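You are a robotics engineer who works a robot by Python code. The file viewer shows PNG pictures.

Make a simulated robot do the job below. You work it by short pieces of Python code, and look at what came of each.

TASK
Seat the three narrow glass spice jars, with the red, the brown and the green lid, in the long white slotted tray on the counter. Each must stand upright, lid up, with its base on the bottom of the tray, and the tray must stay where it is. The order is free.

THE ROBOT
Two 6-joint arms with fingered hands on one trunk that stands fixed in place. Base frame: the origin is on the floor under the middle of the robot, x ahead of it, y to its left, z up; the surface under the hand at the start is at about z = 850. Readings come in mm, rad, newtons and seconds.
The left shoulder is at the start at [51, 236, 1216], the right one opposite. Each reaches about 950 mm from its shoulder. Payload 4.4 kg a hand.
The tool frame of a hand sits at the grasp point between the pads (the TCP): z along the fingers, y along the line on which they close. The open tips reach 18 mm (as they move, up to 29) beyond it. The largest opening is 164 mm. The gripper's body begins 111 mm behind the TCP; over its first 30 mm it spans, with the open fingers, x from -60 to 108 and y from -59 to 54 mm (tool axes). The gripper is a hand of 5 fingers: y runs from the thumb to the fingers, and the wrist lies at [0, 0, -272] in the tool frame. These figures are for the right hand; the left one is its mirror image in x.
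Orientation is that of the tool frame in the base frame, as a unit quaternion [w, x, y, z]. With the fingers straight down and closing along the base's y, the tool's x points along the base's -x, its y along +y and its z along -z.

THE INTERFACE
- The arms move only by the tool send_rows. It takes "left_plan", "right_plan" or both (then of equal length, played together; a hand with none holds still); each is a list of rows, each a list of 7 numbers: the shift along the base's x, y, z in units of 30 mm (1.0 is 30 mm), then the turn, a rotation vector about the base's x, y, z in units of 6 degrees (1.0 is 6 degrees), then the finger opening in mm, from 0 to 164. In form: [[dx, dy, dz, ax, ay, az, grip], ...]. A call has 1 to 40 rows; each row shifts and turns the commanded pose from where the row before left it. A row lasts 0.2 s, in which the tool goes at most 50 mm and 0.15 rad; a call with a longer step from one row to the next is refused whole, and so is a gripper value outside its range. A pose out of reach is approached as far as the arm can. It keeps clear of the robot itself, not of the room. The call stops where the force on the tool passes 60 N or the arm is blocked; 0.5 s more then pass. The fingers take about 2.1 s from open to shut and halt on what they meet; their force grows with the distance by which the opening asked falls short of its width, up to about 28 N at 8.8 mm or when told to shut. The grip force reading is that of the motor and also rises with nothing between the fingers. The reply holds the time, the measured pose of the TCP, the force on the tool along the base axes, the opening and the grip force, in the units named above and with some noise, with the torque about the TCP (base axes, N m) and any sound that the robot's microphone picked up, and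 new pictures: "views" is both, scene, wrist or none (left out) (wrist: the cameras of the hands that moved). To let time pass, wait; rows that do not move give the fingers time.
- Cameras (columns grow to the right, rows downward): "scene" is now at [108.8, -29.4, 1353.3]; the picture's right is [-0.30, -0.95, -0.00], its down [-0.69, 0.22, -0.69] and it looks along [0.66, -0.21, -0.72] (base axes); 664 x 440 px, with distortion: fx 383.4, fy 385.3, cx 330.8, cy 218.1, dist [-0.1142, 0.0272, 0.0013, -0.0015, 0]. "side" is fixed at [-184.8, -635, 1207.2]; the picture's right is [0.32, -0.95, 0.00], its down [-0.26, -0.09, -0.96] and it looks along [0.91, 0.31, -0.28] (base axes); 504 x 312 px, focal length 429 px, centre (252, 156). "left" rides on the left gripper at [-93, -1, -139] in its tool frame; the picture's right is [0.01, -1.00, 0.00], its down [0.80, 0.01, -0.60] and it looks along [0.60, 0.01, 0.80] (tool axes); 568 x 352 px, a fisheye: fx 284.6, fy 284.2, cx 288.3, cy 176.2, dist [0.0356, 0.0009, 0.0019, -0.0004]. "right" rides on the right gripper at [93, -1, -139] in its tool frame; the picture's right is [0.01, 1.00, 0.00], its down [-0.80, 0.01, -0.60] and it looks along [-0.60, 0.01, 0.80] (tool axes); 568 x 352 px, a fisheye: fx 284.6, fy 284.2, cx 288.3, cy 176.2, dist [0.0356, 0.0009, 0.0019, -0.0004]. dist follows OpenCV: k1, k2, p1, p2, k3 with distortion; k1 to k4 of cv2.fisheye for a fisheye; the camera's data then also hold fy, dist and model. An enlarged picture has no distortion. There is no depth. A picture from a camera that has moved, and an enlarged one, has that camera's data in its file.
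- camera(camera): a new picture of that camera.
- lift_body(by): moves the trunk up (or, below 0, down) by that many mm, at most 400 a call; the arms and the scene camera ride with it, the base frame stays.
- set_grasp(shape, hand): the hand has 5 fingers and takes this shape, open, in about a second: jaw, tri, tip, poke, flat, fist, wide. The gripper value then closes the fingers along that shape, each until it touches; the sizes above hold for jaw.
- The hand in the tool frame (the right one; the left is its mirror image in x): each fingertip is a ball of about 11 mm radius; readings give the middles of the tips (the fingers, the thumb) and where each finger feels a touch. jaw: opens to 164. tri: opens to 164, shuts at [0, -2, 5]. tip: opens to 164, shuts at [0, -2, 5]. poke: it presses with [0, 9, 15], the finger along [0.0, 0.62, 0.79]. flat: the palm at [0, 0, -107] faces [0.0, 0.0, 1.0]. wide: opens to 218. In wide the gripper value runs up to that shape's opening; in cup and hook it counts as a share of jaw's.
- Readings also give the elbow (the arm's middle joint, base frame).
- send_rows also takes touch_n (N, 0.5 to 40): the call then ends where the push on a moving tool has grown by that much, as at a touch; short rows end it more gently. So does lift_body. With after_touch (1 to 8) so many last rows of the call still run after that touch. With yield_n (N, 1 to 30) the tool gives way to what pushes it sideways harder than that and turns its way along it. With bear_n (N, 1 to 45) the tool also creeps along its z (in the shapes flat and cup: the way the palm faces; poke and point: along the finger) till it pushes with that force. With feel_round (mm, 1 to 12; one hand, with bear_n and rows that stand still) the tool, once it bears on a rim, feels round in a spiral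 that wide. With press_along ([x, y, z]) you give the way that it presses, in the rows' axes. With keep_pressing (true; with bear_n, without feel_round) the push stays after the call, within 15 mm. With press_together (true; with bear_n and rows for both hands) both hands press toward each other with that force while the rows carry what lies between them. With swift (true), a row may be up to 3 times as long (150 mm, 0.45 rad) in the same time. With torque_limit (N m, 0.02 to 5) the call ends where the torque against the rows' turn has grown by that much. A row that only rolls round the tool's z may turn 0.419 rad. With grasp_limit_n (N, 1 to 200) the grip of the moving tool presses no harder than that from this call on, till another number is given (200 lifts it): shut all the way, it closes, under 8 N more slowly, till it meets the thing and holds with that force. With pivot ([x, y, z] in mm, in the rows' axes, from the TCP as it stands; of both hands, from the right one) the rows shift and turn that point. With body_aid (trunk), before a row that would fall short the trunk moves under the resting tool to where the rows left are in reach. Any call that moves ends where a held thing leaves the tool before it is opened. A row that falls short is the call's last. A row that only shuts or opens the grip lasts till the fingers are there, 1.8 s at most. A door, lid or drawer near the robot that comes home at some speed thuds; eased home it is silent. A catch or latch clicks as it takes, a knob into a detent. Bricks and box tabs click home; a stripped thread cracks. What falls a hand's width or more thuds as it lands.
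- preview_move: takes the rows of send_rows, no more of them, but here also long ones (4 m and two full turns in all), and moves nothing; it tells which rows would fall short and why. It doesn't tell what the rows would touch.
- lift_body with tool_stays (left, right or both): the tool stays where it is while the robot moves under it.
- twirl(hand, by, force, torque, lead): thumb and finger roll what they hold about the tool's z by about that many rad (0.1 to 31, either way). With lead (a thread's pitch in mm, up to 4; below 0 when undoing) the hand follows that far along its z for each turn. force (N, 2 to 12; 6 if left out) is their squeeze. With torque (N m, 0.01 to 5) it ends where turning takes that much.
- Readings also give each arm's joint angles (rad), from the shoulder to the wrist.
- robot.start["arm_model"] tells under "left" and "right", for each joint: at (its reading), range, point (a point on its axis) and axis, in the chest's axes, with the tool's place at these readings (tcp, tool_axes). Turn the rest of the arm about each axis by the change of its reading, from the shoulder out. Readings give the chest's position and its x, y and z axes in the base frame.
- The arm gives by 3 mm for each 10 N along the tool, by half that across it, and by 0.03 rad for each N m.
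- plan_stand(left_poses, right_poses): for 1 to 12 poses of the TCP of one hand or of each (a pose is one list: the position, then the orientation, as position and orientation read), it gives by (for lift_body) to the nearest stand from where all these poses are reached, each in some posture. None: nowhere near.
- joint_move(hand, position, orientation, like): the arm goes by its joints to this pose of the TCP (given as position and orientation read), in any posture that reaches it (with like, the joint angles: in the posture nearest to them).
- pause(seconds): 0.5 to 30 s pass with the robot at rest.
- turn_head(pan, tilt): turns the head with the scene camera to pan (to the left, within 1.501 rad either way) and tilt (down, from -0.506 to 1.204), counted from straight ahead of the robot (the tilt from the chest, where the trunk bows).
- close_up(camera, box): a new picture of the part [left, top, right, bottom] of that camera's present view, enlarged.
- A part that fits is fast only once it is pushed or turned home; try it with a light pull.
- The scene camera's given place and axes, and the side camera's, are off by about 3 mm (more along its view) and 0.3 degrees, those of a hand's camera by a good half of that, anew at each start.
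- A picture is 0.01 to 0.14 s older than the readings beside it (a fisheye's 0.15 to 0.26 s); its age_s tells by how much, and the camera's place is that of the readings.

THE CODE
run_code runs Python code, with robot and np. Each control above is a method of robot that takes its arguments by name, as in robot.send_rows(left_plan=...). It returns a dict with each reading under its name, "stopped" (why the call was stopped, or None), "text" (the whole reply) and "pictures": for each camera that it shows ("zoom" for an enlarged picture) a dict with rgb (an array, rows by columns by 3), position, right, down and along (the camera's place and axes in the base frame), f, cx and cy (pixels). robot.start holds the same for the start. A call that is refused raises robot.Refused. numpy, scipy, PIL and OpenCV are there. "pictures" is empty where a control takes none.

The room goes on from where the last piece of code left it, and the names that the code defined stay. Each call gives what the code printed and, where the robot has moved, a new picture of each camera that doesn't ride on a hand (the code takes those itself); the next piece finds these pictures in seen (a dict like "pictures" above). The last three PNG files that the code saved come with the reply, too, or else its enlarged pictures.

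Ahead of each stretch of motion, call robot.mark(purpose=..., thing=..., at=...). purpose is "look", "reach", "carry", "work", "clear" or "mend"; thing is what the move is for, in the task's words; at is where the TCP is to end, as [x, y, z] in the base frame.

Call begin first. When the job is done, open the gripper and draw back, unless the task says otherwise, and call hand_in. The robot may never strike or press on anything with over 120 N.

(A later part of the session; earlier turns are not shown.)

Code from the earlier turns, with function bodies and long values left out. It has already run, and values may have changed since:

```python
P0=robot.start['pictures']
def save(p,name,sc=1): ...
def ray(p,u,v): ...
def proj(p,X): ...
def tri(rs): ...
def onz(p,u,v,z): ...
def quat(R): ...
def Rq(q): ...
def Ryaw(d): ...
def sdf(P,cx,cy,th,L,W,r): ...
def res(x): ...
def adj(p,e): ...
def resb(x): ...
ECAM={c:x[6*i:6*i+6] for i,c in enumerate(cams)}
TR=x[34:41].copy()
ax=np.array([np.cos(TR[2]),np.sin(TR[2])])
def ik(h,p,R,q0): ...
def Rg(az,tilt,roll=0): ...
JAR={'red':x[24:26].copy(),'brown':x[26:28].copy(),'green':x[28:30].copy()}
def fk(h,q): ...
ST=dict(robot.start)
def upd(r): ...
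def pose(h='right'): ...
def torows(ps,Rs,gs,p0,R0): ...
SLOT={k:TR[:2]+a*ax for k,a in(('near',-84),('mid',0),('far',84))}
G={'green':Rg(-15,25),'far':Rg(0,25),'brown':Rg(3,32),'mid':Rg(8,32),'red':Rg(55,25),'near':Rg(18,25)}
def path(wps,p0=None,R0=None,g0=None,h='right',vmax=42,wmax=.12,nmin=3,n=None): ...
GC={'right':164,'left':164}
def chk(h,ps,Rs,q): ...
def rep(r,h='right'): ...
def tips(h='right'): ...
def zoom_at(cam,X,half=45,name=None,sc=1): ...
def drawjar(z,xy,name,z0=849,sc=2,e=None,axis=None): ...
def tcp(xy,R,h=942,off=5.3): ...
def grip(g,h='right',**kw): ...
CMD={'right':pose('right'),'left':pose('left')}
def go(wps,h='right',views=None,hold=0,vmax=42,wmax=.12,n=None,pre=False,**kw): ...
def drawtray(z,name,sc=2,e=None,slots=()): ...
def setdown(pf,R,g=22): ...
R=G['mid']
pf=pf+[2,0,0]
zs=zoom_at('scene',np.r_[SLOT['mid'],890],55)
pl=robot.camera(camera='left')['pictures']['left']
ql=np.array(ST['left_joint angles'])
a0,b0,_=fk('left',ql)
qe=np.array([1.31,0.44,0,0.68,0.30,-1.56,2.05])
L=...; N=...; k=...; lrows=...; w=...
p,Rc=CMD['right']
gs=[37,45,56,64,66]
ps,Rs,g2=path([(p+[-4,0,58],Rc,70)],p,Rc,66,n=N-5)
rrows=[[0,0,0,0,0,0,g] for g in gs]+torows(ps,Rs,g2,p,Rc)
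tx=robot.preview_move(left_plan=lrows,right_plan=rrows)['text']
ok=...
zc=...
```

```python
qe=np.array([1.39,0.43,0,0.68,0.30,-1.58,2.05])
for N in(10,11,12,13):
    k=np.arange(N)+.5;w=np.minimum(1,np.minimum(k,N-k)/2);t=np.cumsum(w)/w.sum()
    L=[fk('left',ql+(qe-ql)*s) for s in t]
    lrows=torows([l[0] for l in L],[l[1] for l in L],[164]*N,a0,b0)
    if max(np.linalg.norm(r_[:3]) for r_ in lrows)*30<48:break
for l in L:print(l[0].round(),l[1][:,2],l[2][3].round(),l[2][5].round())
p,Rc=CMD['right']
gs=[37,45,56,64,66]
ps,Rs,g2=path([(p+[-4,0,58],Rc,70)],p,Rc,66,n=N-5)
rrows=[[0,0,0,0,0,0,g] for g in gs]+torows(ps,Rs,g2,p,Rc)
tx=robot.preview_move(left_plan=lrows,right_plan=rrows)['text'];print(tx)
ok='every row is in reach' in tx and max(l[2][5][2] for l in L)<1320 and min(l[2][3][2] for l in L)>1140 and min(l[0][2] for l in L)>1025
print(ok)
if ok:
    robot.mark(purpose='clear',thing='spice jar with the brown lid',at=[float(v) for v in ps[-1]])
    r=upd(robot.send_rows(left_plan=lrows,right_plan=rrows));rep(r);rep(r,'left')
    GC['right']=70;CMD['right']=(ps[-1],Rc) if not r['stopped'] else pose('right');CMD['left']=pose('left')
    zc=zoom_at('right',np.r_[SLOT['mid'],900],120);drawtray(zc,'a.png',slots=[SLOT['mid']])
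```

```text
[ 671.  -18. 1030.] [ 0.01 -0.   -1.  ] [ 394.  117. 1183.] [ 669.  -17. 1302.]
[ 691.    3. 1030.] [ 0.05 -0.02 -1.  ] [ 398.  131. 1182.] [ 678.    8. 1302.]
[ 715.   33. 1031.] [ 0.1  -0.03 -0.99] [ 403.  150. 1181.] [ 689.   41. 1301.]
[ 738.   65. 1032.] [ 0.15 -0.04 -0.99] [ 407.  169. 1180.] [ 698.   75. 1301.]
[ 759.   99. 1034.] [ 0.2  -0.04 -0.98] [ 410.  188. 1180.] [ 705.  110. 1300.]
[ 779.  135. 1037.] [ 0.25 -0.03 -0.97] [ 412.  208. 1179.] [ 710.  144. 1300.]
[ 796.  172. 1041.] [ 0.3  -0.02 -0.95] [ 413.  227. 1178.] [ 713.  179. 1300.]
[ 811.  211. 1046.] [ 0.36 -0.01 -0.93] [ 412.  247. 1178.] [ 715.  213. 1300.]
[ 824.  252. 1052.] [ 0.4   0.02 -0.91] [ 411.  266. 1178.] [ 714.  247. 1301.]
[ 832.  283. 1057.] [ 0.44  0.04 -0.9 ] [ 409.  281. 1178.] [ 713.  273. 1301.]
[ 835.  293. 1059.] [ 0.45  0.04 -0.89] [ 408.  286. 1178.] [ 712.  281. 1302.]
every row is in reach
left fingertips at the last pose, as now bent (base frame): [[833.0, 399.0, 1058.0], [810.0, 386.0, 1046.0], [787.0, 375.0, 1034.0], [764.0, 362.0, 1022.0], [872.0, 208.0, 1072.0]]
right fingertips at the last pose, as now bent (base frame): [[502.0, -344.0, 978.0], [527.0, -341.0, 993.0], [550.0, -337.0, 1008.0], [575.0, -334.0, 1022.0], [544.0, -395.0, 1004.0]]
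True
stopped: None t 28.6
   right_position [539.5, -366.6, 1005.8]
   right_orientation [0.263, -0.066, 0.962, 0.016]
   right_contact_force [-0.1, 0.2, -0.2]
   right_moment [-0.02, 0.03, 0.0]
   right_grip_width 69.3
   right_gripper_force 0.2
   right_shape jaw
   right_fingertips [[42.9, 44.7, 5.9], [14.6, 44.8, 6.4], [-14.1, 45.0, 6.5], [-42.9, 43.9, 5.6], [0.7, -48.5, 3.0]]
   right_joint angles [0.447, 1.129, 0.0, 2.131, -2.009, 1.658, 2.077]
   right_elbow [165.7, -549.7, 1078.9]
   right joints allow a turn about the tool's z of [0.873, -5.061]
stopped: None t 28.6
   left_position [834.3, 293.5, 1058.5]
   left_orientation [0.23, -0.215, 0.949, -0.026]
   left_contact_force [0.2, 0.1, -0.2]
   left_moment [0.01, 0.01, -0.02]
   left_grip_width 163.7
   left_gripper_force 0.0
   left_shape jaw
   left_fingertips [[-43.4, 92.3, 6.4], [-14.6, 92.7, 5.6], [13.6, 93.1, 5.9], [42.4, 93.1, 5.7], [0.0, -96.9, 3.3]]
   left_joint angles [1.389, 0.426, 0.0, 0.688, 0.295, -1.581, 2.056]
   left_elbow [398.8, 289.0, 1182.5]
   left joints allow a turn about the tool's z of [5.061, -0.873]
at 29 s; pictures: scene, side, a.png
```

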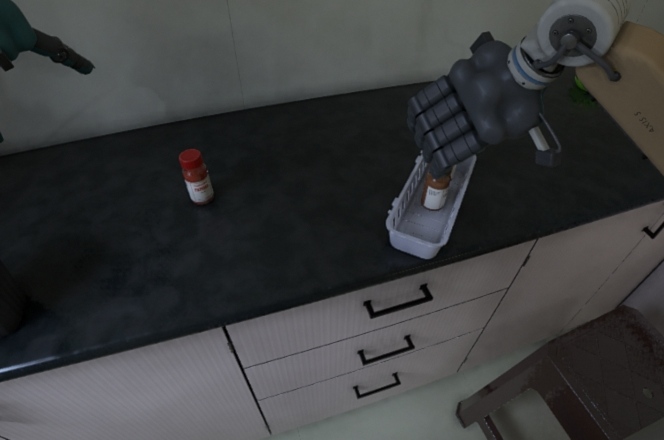

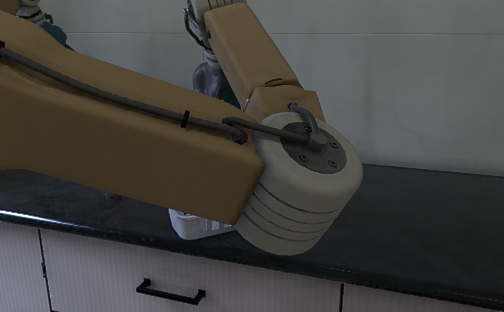

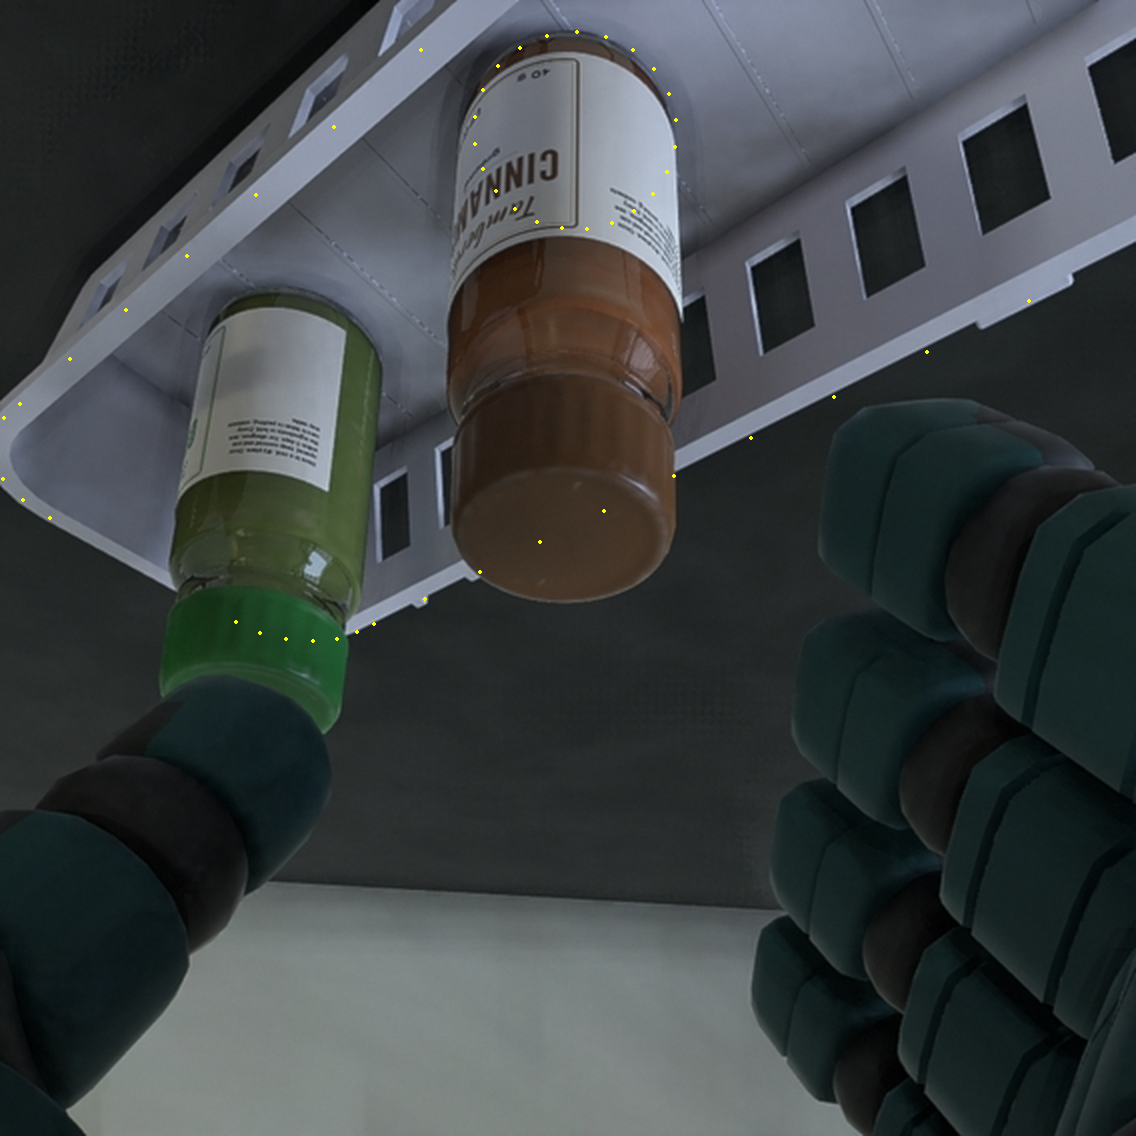

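```python
G['red']=Rg(54,28);G['near']=Rg(18,28)
p,Rc=CMD['right']
R=G['red'];pr=tcp(JAR['red'],R);pre=pr-55*R[:,2]
W1=[(np.array([632,-215,1010.]),Rg(37,31),76),(pre,R,76)]
ps,Rs,gs=path(W1,p,Rc,70);q=chk('right',ps,Rs,ST['right_joint angles']);print()
pn=tcp(SLOT['near'],G['near']);pn[2]+=3
W2=[(pr+[-8,-26,32],R,22),(np.array([625,-165,1003.]),Rg(48,28),22),(np.array([535,-265,1016.]),Rg(29,28),22),(pn+[0,0,68],G['near'],22)]
ps2,Rs2,gs2=path(W2,pr,R,22);q=chk('right',[pr]+ps2+[pn],[R]+Rs2+[G['near']],q)
print(robot.preview_move(right_plan=torows(ps+[pr]+ps2+[pn],Rs+[R]+Rs2+[G['near']],[70]*40,p,Rc))['text'])
```

```text
[ 546. -359. 1007.] [ 0.48  1.06  0.    2.11 -2.03  1.71  2.04] 0.0 [ 189. -543. 1059.]
[ 562. -338. 1008.] [ 0.55  0.95  0.    2.07 -2.08  1.78  1.94] 0.0 [ 217. -517. 1038.]
[ 586. -305. 1009.] [ 0.63  0.81  0.    1.99 -2.15  1.85  1.8 ] 0.0 [ 252. -478. 1018.]
[ 606. -272. 1010.] [ 0.7   0.69  0.    1.92 -2.21  1.89  1.67] 0.0 [ 280. -441. 1008.]
[ 623. -237. 1010.] [ 0.76  0.58  0.    1.84 -2.25  1.91  1.54] 0.0 [ 303. -406. 1004.]
[ 636. -202. 1010.] [ 0.82  0.49  0.    1.77 -2.31  1.94  1.45] 0.0 [ 321. -371. 1002.]
[ 648. -166. 1009.] [ 0.87  0.38  0.    1.71 -2.4   1.96  1.39] 0.0 [ 336. -333. 1003.]
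[ 659. -129. 1008.] [ 0.92  0.29  0.    1.64 -2.48  1.96  1.33] 0.0 [ 348. -297. 1006.]
[ 669.  -91. 1005.] [ 0.97  0.2   0.    1.57 -2.55  1.95  1.28] 0.0 [ 356. -264. 1012.]
[ 677.  -52. 1002.] [ 1.01  0.12  0.    1.48 -2.61  1.93  1.23] 0.0 [ 361. -232. 1020.]
[682. -12. 999.] [ 1.06  0.05  0.    1.39 -2.66  1.9   1.19] 0.0 [ 364. -203. 1030.]
[685.  15. 996.] [ 1.09  0.01  0.    1.33 -2.69  1.87  1.17] 0.0 [ 366. -185. 1038.]
[685.  24. 995.] [ 1.1  -0.01  0.    1.3  -2.7   1.86  1.16] 0.0 [ 366. -179. 1041.]

[700.  45. 947.] [ 1.08 -0.06  0.    1.19 -2.76  1.73  1.11] 0.0 [ 357. -164. 1031.]
[699.  40. 955.] [ 1.08 -0.04  0.    1.21 -2.75  1.75  1.12] 0.0 [ 359. -168. 1032.]
[693.  23. 977.] [ 1.09 -0.01  0.    1.26 -2.71  1.82  1.14] 0.0 [ 364. -180. 1036.]
[683. -10. 986.] [ 1.05  0.04  0.    1.37 -2.67  1.88  1.16] 0.0 [ 362. -201. 1027.]
[671. -48. 992.] [ 1.    0.11  0.    1.47 -2.6   1.94  1.19] 0.0 [ 359. -230. 1017.]
[658. -90. 996.] [ 0.95  0.2   0.    1.57 -2.52  1.98  1.22] 0.0 [ 353. -264. 1008.]
[ 642. -130.  999.] [ 0.9   0.3   0.    1.65 -2.42  2.01  1.26] 0.0 [ 344. -303. 1003.]
[ 624. -167. 1003.] [ 0.85  0.41  0.    1.74 -2.31  2.01  1.32] 1.5 [ 331. -343. 1000.]
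[ 601. -199. 1008.] [ 0.79  0.51  0.    1.86 -2.24  2.01  1.46] 2.5 [ 313. -380.  997.]
[ 573. -229. 1012.] [ 0.73  0.62  0.    1.98 -2.15  2.01  1.61] 0.9 [ 292. -419. 1000.]
[ 542. -258. 1016.] [ 0.66  0.75  0.    2.09 -2.06  1.97  1.77] 0.0 [ 264. -462. 1012.]
[ 512. -285. 1017.] [ 0.58  0.93  0.    2.2  -1.96  1.88  1.95] 0.0 [ 226. -510. 1036.]
[ 490. -303. 1018.] [ 0.51  1.08  0.    2.27 -1.88  1.78  2.07] 0.0 [ 193. -544. 1066.]
[ 483. -309. 1018.] [ 0.48  1.14  0.    2.3  -1.86  1.74  2.11] 0.0 [ 180. -555. 1080.]
[ 483. -309.  950.] [ 0.33  0.98  0.    2.31 -2.06  1.72  2.01] 0.0 [ 155. -533. 1015.]
every row is in reach
right fingertips at the last pose, as now bent (base frame): [[434.0, -276.0, 924.0], [459.0, -269.0, 938.0], [482.0, -261.0, 951.0], [507.0, -253.0, 964.0], [498.0, -355.0, 947.0]]
at 29 s; pictures: scene, side
```

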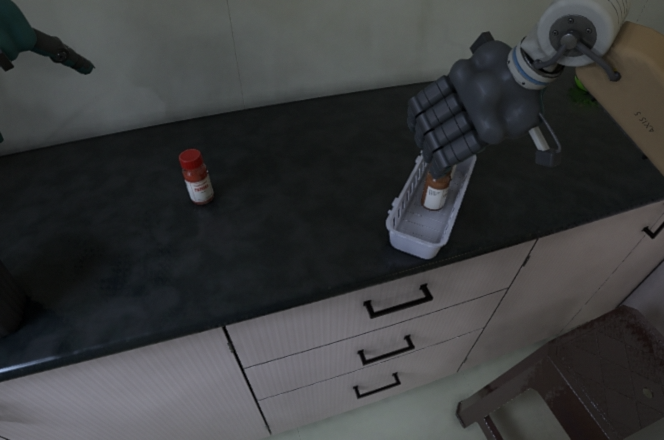

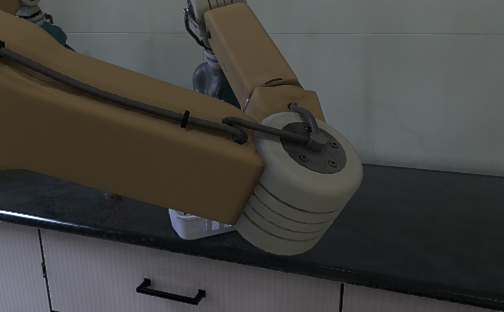

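```python
G['red']=Rg(54,29.5);G['near']=Rg(18,29.5)
R=G['red'];pr=tcp(JAR['red'],R);pre=pr-55*R[:,2]
robot.mark(purpose='reach',thing='spice jar with the red lid',at=[float(v) for v in pr])
r=go([(np.array([632,-215,1010.]),Rg(37,31),76),(pre,R,76)],hold=2)
zr=zoom_at('right',np.r_[JAR['red'],915],70);drawjar(zr,JAR['red'],'a.png')
zs=zoom_at('side',np.r_[TR[:2],890],55);drawtray(zs,'b.png',e=ECAM['side'],slots=[SLOT['near']])
```

```text
stopped: None t 32.6
   right_position [682.7, 22.3, 992.9]
   right_orientation [0.229, -0.44, 0.861, 0.116]
   right_contact_force [-0.2, -0.7, 0.3]
   right_mean force [0.13, -0.04, 0.12]
   right_moment [-0.02, 0.0, -0.01]
   right_grip_width 75.3
   right_gripper_force 0.0
   right_shape jaw
   right_fingertips [[42.6, 49.2, 6.3], [14.3, 48.7, 6.3], [-14.0, 49.3, 5.5], [-42.9, 49.6, 5.9], [0.3, -51.9, 3.1]]
   right_joint angles [1.059, 0.005, 0.0, 1.37, -2.683, 1.857, 1.159]
   right_elbow [352.4, -183.0, 1032.6]
   right joints allow a turn about the tool's z of [1.745, -4.014]
   cmd [684.18  23.31 994.48]
at 33 s; pictures: scene, side, a.png, b.png
```

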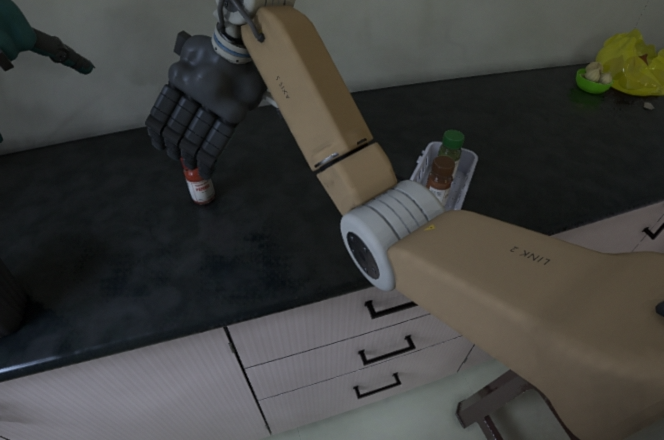

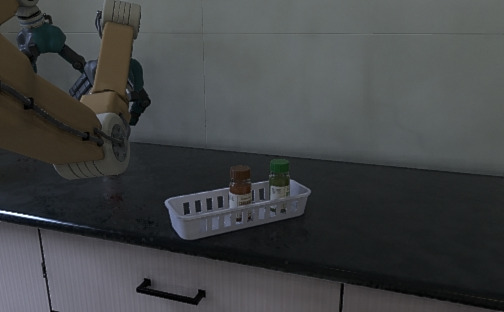

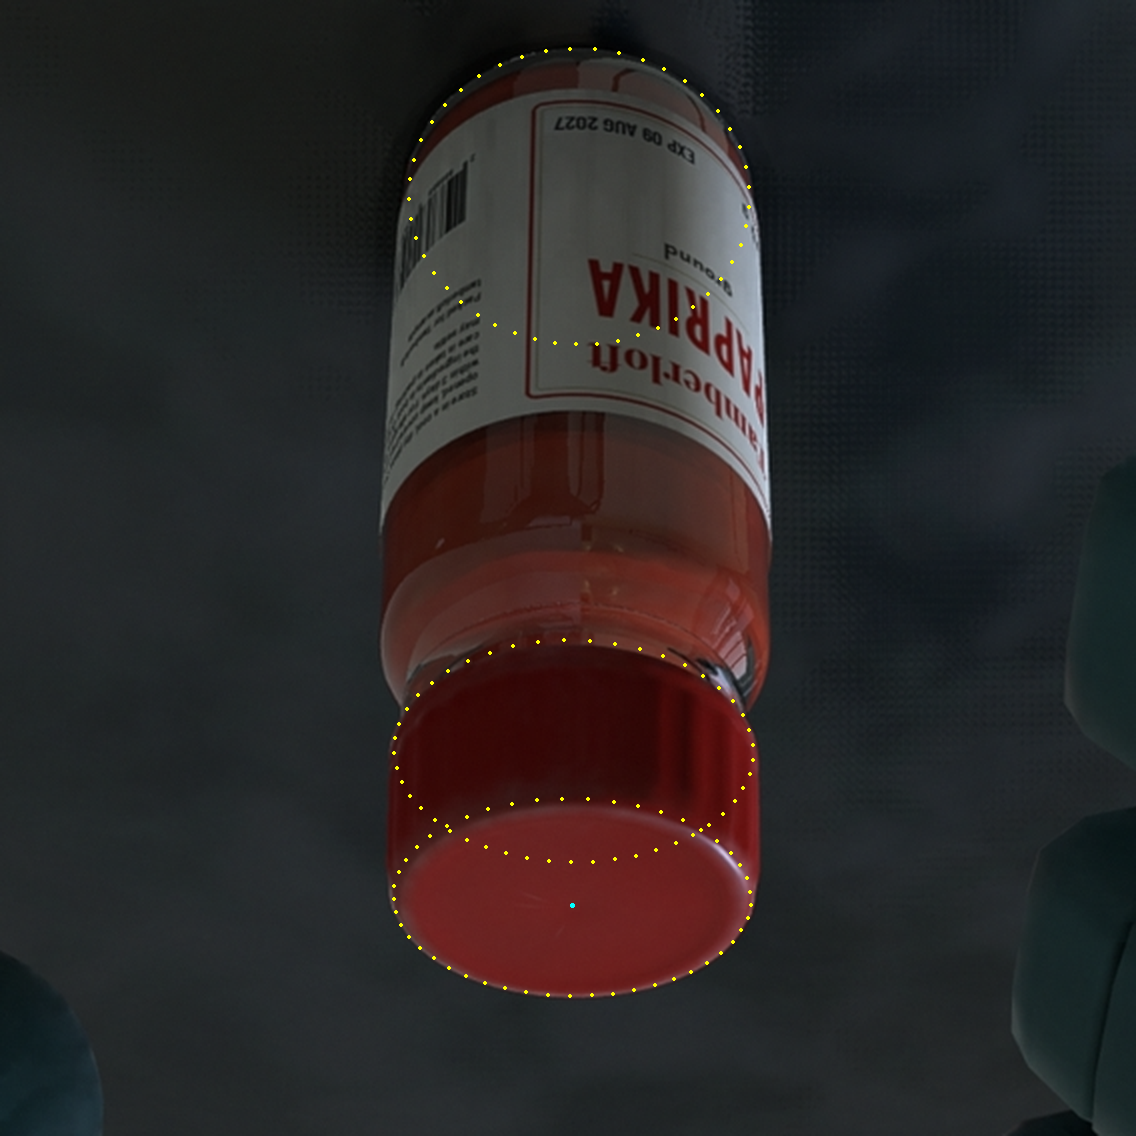

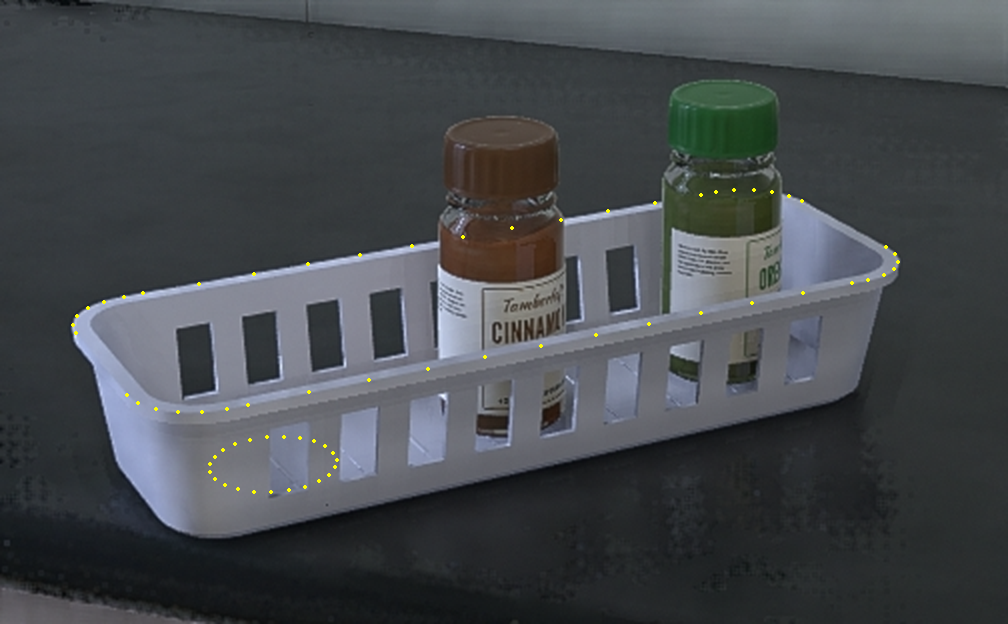

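```python
R=G['red'];pr=tcp(JAR['red'],R)+[1.0,0.7,1.0]
robot.mark(purpose='reach',thing='spice jar with the red lid',at=[float(v) for v in pr])
r=go([(pr,R,60)],vmax=22)
if r and not r['stopped']:
    r=grip(22,grasp_limit_n=16)
zr=zoom_at('right',np.r_[JAR['red'],925],100);drawjar(zr,JAR['red'],'a.png')
```

```text
stopped: None t 34.1
   right_position [699.3, 45.1, 947.0]
   right_orientation [0.227, -0.44, 0.861, 0.116]
   right_contact_force [-0.5, -0.4, -0.3]
   right_moment [0.0, 0.0, -0.01]
   right_grip_width 61.0
   right_gripper_force 0.0
   right_shape jaw
   right_fingertips [[42.5, 42.2, 6.2], [14.6, 42.2, 5.9], [-14.3, 42.5, 6.2], [-42.9, 42.2, 6.3], [0.3, -44.2, 2.3]]
   right_joint angles [1.049, -0.045, 0.0, 1.236, -2.744, 1.724, 1.108]
   right_elbow [346.7, -167.3, 1028.5]
   right joints allow a turn about the tool's z of [1.92, -4.014]
   cmd [701.09  45.92 947.61]
stopped: None t 35.3
   right_position [701.1, 46.2, 946.5]
   right_orientation [0.226, -0.439, 0.862, 0.116]
   right_contact_force [-0.2, -0.7, 0.1]
   right_mean force [0.17, 0.15, -0.18]
   right_moment [0.01, 0.02, -0.03]
   right_grip_width 34.7
   right_gripper_force 15.6
   right_shape jaw
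   right_fingertips [[43.2, 28.4, 6.9], [14.2, 27.6, 6.3], [-13.7, 28.4, 6.5], [-43.5, 27.3, 5.6], [0.3, -29.5, 2.1]]
   right_touch [None, [11.0, 19.7, 6.6], [-10.9, 18.2, 2.7], None, [-0.2, -16.8, 1.9]]
   right_joint angles [1.049, -0.045, 0.0, 1.236, -2.742, 1.724, 1.108]
   right_elbow [345.3, -167.8, 1030.0]
   right joints allow a turn about the tool's z of [1.92, -4.014]
at 35 s; pictures: scene, side, a.png
```

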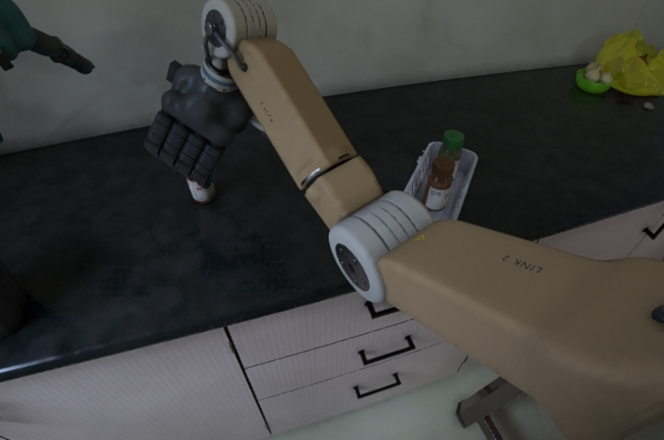

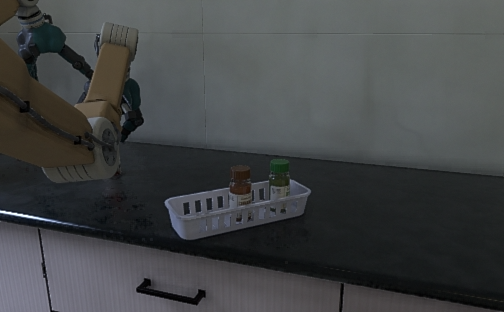

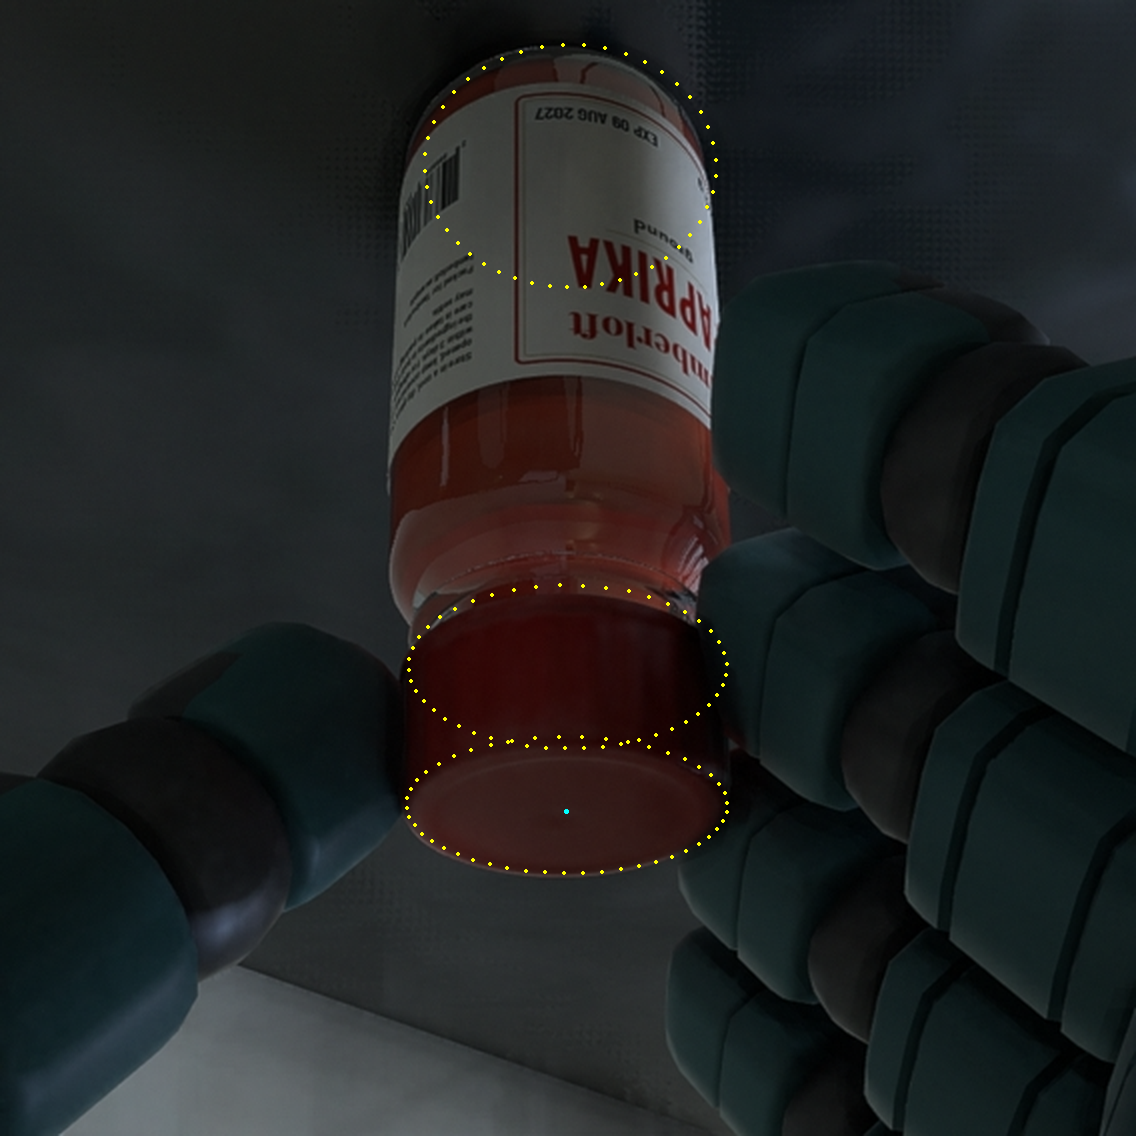

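```python
pr,Rc=CMD['right'];HG=pr[2]
R=G['near'];pf=tcp(SLOT['near'],R);pf[2]=HG+2
robot.mark(purpose='carry',thing='spice jar with the red lid',at=[float(v) for v in pf])
r=go([(pr+[-5,-16,34],Rc,22),(np.array([627,-165,1008.]),Rg(48,29.5),22),(np.array([535,-265,1021.]),Rg(29,29.5),22),(pf+[0,0,71],R,22)],hold=2)
zc=zoom_at('right',np.r_[SLOT['near'],915],130);drawtray(zc,'a.png',slots=[SLOT['near']])
zs=zoom_at('scene',np.r_[SLOT['near'],920],70);drawtray(zs,'b.png',e=ECAM['scene'],slots=[SLOT['near']])
```

```text
stopped: None t 39.1
   right_position [484.0, -307.6, 1021.8]
   right_orientation [0.25, -0.154, 0.955, 0.043]
   right_contact_force [-0.8, -0.5, -0.2]
   right_mean force [0.15, 0.16, -1.27]
   right_moment [0.0, 0.07, 0.01]
   right_grip_width 32.4
   right_gripper_force 16.3
   right_shape jaw
   right_fingertips [[43.1, 26.5, 6.5], [14.4, 27.0, 5.7], [-13.7, 26.2, 6.0], [-43.0, 26.8, 5.0], [-0.2, -27.7, 1.4]]
   right_touch [None, [10.9, 18.6, 8.0], [-11.8, 17.5, 2.4], None, [0.3, -16.9, 2.5]]
   right_joint angles [0.445, 1.213, 0.0, 2.307, -1.833, 1.639, 2.114]
   right_elbow [155.0, -563.7, 1100.5]
   right joints allow a turn about the tool's z of [0.873, -5.061]
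   cmd [ 482.66 -308.56 1020.61]
at 39 s; pictures: scene, side, a.png, b.png
```

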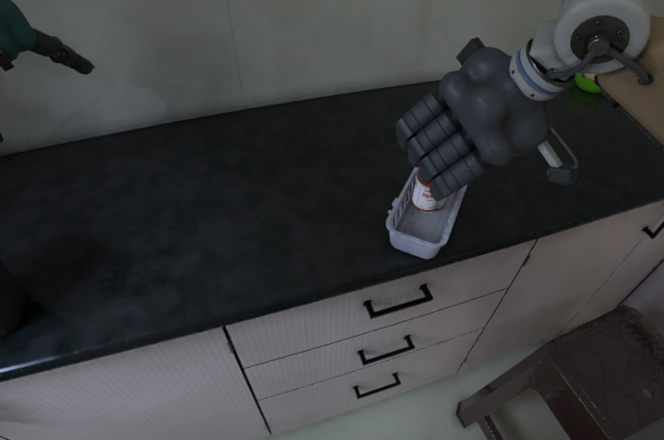

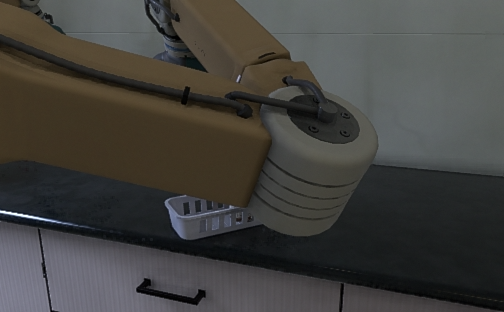

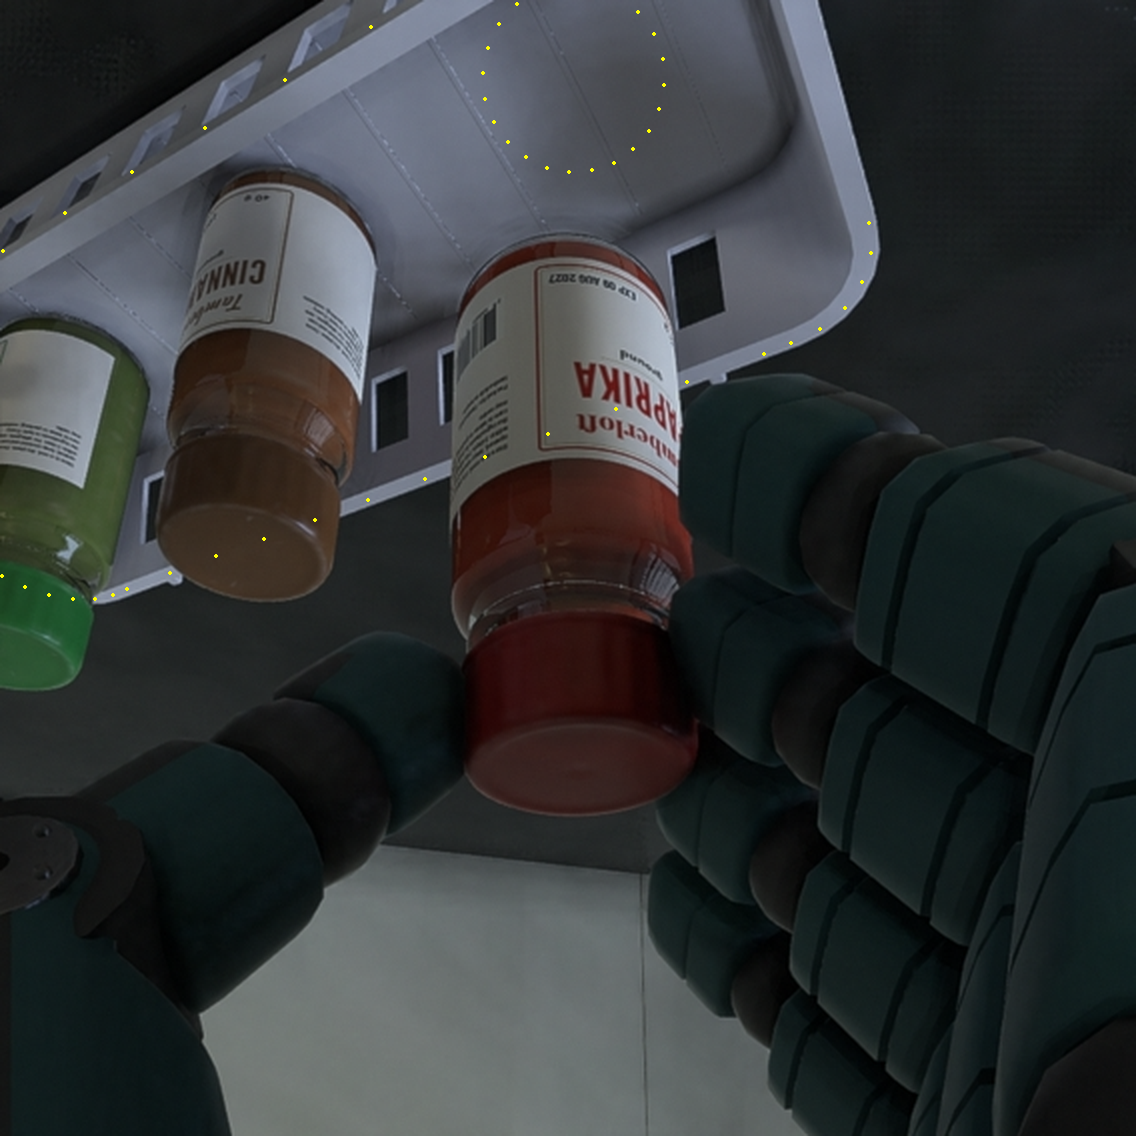

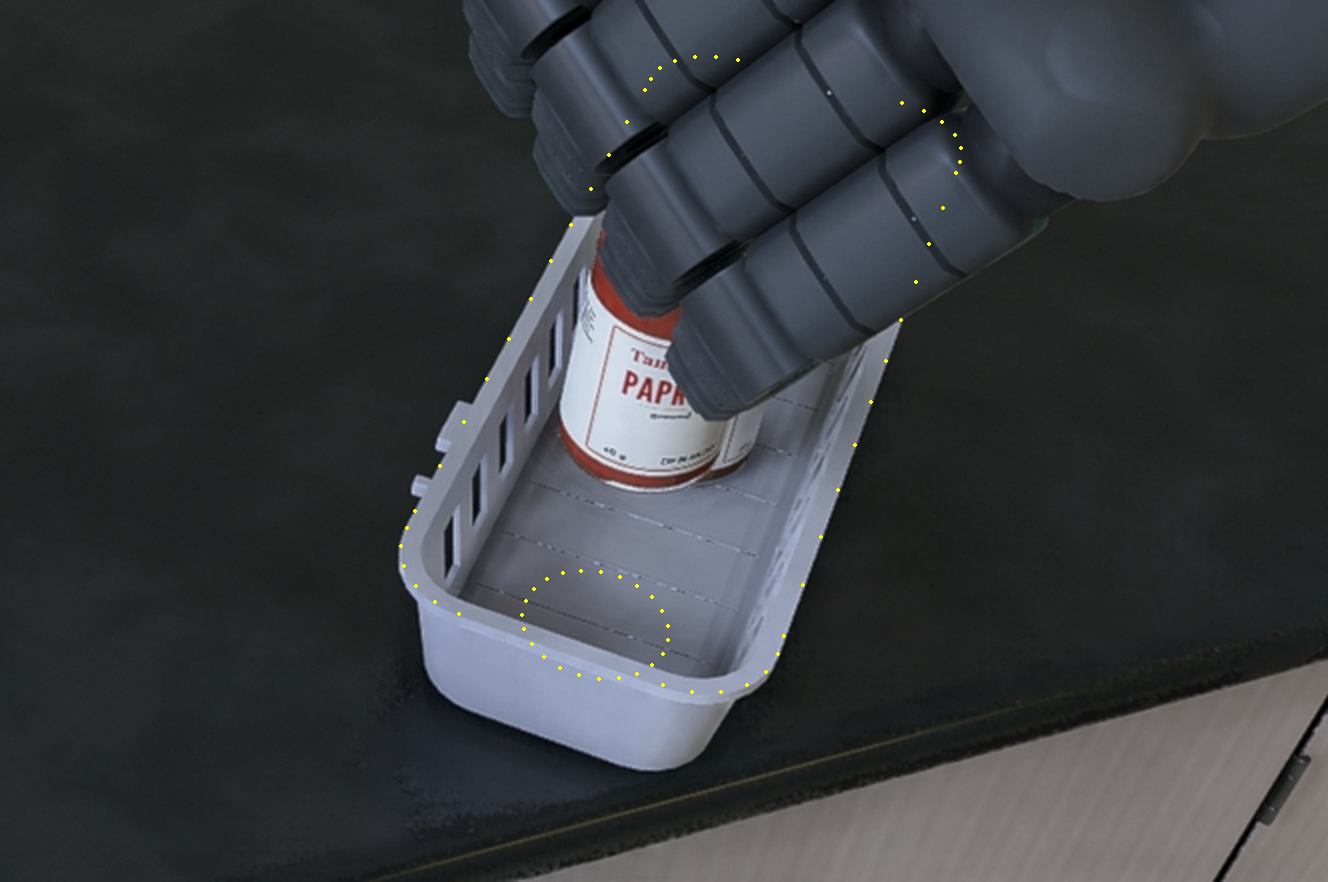

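```python
pf=pf+[0,-1,-1]
r=setdown(pf,R)
zc=zoom_at('right',np.r_[SLOT['near'],915],120);drawtray(zc,'a.png',slots=[SLOT['near']])
zs=zoom_at('scene',np.r_[SLOT['near'],890],55);drawtray(zs,'b.png',e=ECAM['scene'],slots=[SLOT['near']])
```

```text
stopped: None t 40.5
   right_position [482.5, -310.0, 956.6]
   right_orientation [0.251, -0.154, 0.955, 0.043]
   right_contact_force [0.7, -0.1, -1.4]
   right_moment [-0.02, -0.01, 0.0]
   right_grip_width 32.4
   right_gripper_force 15.6
   right_shape jaw
   right_fingertips [[43.1, 26.5, 6.5], [14.4, 27.0, 5.7], [-13.7, 26.2, 6.0], [-43.0, 26.8, 5.0], [-0.2, -27.7, 1.4]]
   right_touch [None, [11.7, 19.1, 7.9], [-10.5, 18.3, 2.8], None, [0.0, -17.0, 3.0]]
   right_joint angles [0.295, 1.065, 0.0, 2.32, -2.023, 1.623, 2.025]
   right_elbow [134.1, -547.2, 1040.9]
   right joints allow a turn about the tool's z of [0.873, -4.887]
   cmd [ 482.66 -309.56  957.61]
stopped: stopped in row 6 (right hand): the force on the tool changed by as much as was asked; the commanded pose now lies on the row's line, as far along as the tool got t 42.1
   right_position [481.8, -308.1, 950.4]
   right_orientation [0.251, -0.154, 0.955, 0.043]
   right_contact_force [0.5, -0.2, 1.1]
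   right_moment [0.01, 0.03, 0.0]
   right_grip_width 32.4
   right_gripper_force 15.8
   right_shape jaw
   right_fingertips [[43.1, 26.5, 6.5], [14.4, 27.0, 5.7], [-13.7, 26.2, 6.0], [-43.0, 26.8, 5.0], [-0.2, -27.7, 1.4]]
   right_touch [None, [10.4, 18.7, 8.1], [-11.0, 18.1, 3.1], None, [0.6, -17.1, 2.7]]
   right_joint angles [0.281, 1.044, 0.0, 2.318, -2.046, 1.627, 2.012]
   right_elbow [129.7, -542.5, 1030.6]
   right joints allow a turn about the tool's z of [0.873, -4.887]
at 42 s; pictures: scene, side, a.png, b.png
```

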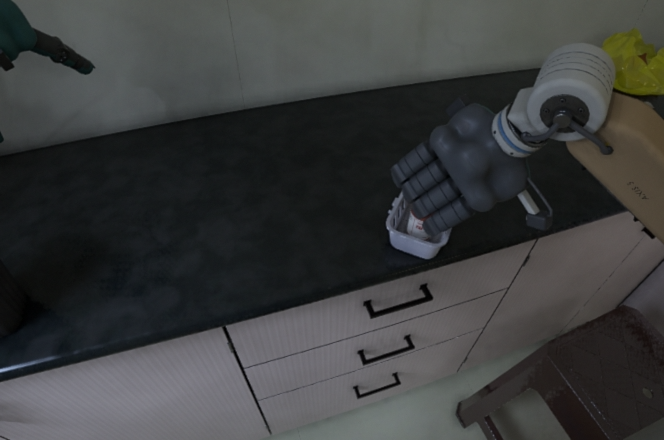

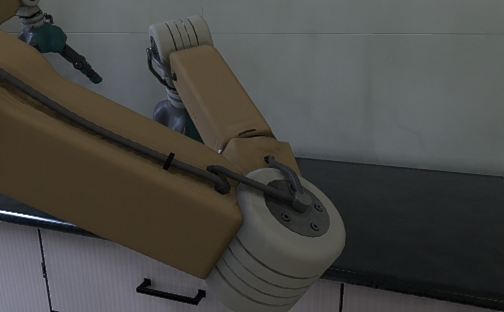

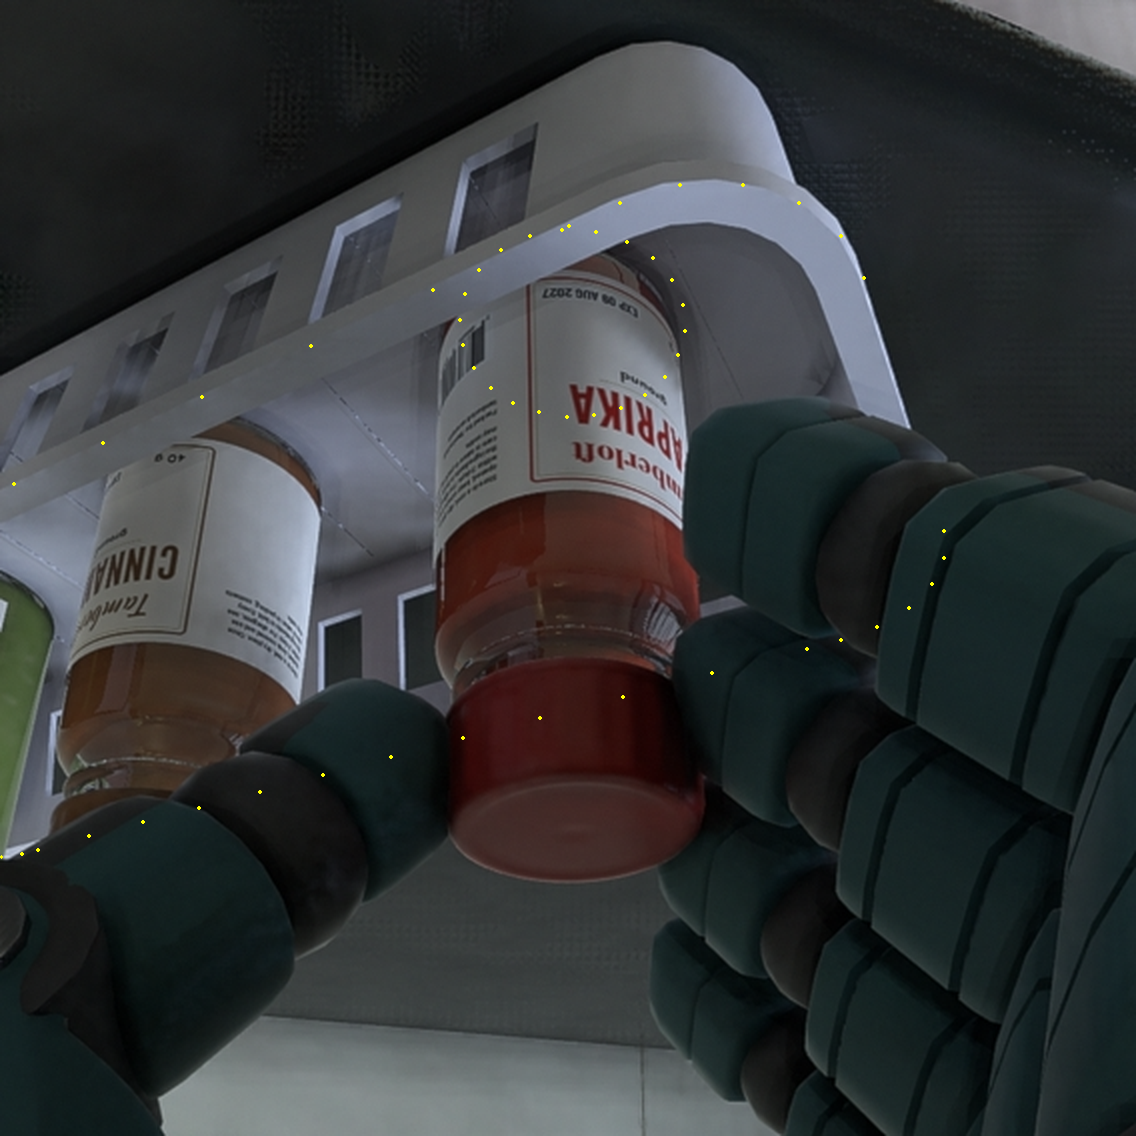

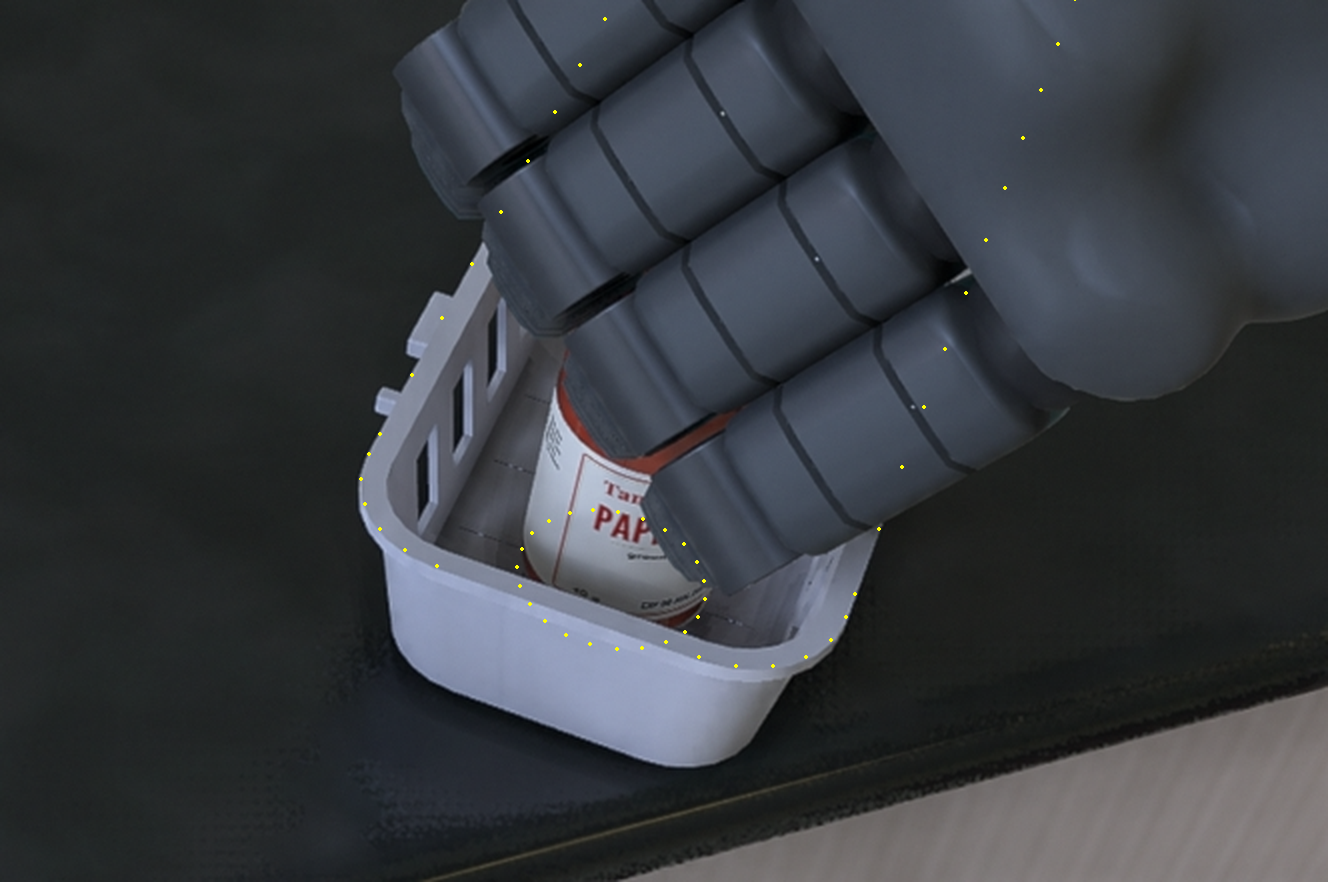

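```python
p,Rc=CMD['right']
pe=p+[-15,-5,165]
ps,Rs,g2=path([(p+[-4,0,60],Rc,62),(pe,Rg(18,33),120)],p,Rc,60)
rows=[[0,0,0,0,0,0,g] for g in(35,43,53,60,60)]+torows(ps,Rs,g2,p,Rc)
tx=robot.preview_move(right_plan=rows)['text'];print(tx)
if 'every row is in reach' in tx:
    robot.mark(purpose='clear',thing='spice jar with the red lid',at=[float(v) for v in pe])
    r=upd(robot.send_rows(right_plan=rows));rep(r);GC['right']=120;CMD['right']=pose('right');print(r['text'][-300:])
    zc=zoom_at('right',np.r_[TR[:2]-15*ax,890],125);drawtray(zc,'a.png',slots=list(SLOT.values()))
    zs=zoom_at('scene',np.r_[TR[:2],900],75);drawtray(zs,'b.png',e=ECAM['scene'])
    zd=zoom_at('side',np.r_[TR[:2],900],55);drawtray(zd,'c.png',e=ECAM['side'])
```

```text
every row is in reach
right fingertips at the last pose, as now bent (base frame): [[428.0, -298.0, 1087.0], [451.0, -291.0, 1102.0], [473.0, -284.0, 1118.0], [496.0, -276.0, 1134.0], [477.0, -341.0, 1114.0]]
stopped: None t 46.8
   right_position [465.9, -314.1, 1116.1]
   right_orientation [0.28, -0.146, 0.948, 0.04]
   right_contact_force [0.5, 0.4, 0.4]
   right_moment [0.01, -0.03, 0.01]
   right_grip_width 120.1
   right_gripper_force 0.0
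   right_shape jaw
   right_fingertips [[43.8, 71.5, 6.9], [14.9, 70.7, 7.3], [-13.2, 71.3, 6.9], [-43.3, 70.9, 7.2], [0.0, -74.3, 3.1]]
   right_joint angles [0.518, 1.663, 0.0, 2.302, -1.501, 1.353, 2.176]
   right_elbow [105.3, -583.5, 1256.0]
   right joints allow a turn about the tool's z of [0.698, -5.061]
ht_elbow: [105.3, -583.5, 1256.0]
right joints allow a turn about the tool's z of: [0.698, -5.061]
trunk travel left (down, up): [-450.0, 292.0]
chest position: [16.4, -1.3, 1196.5]
chest axes: [[0.9991, 0.0001, -0.0415], [0.0, 1.0, 0.0014], [0.0415, -0.0014, 0.9991]]
head pan, tilt: [-0.304, 0.801]
at 47 s; pictures: scene, side, a.png, b.png, c.png
```

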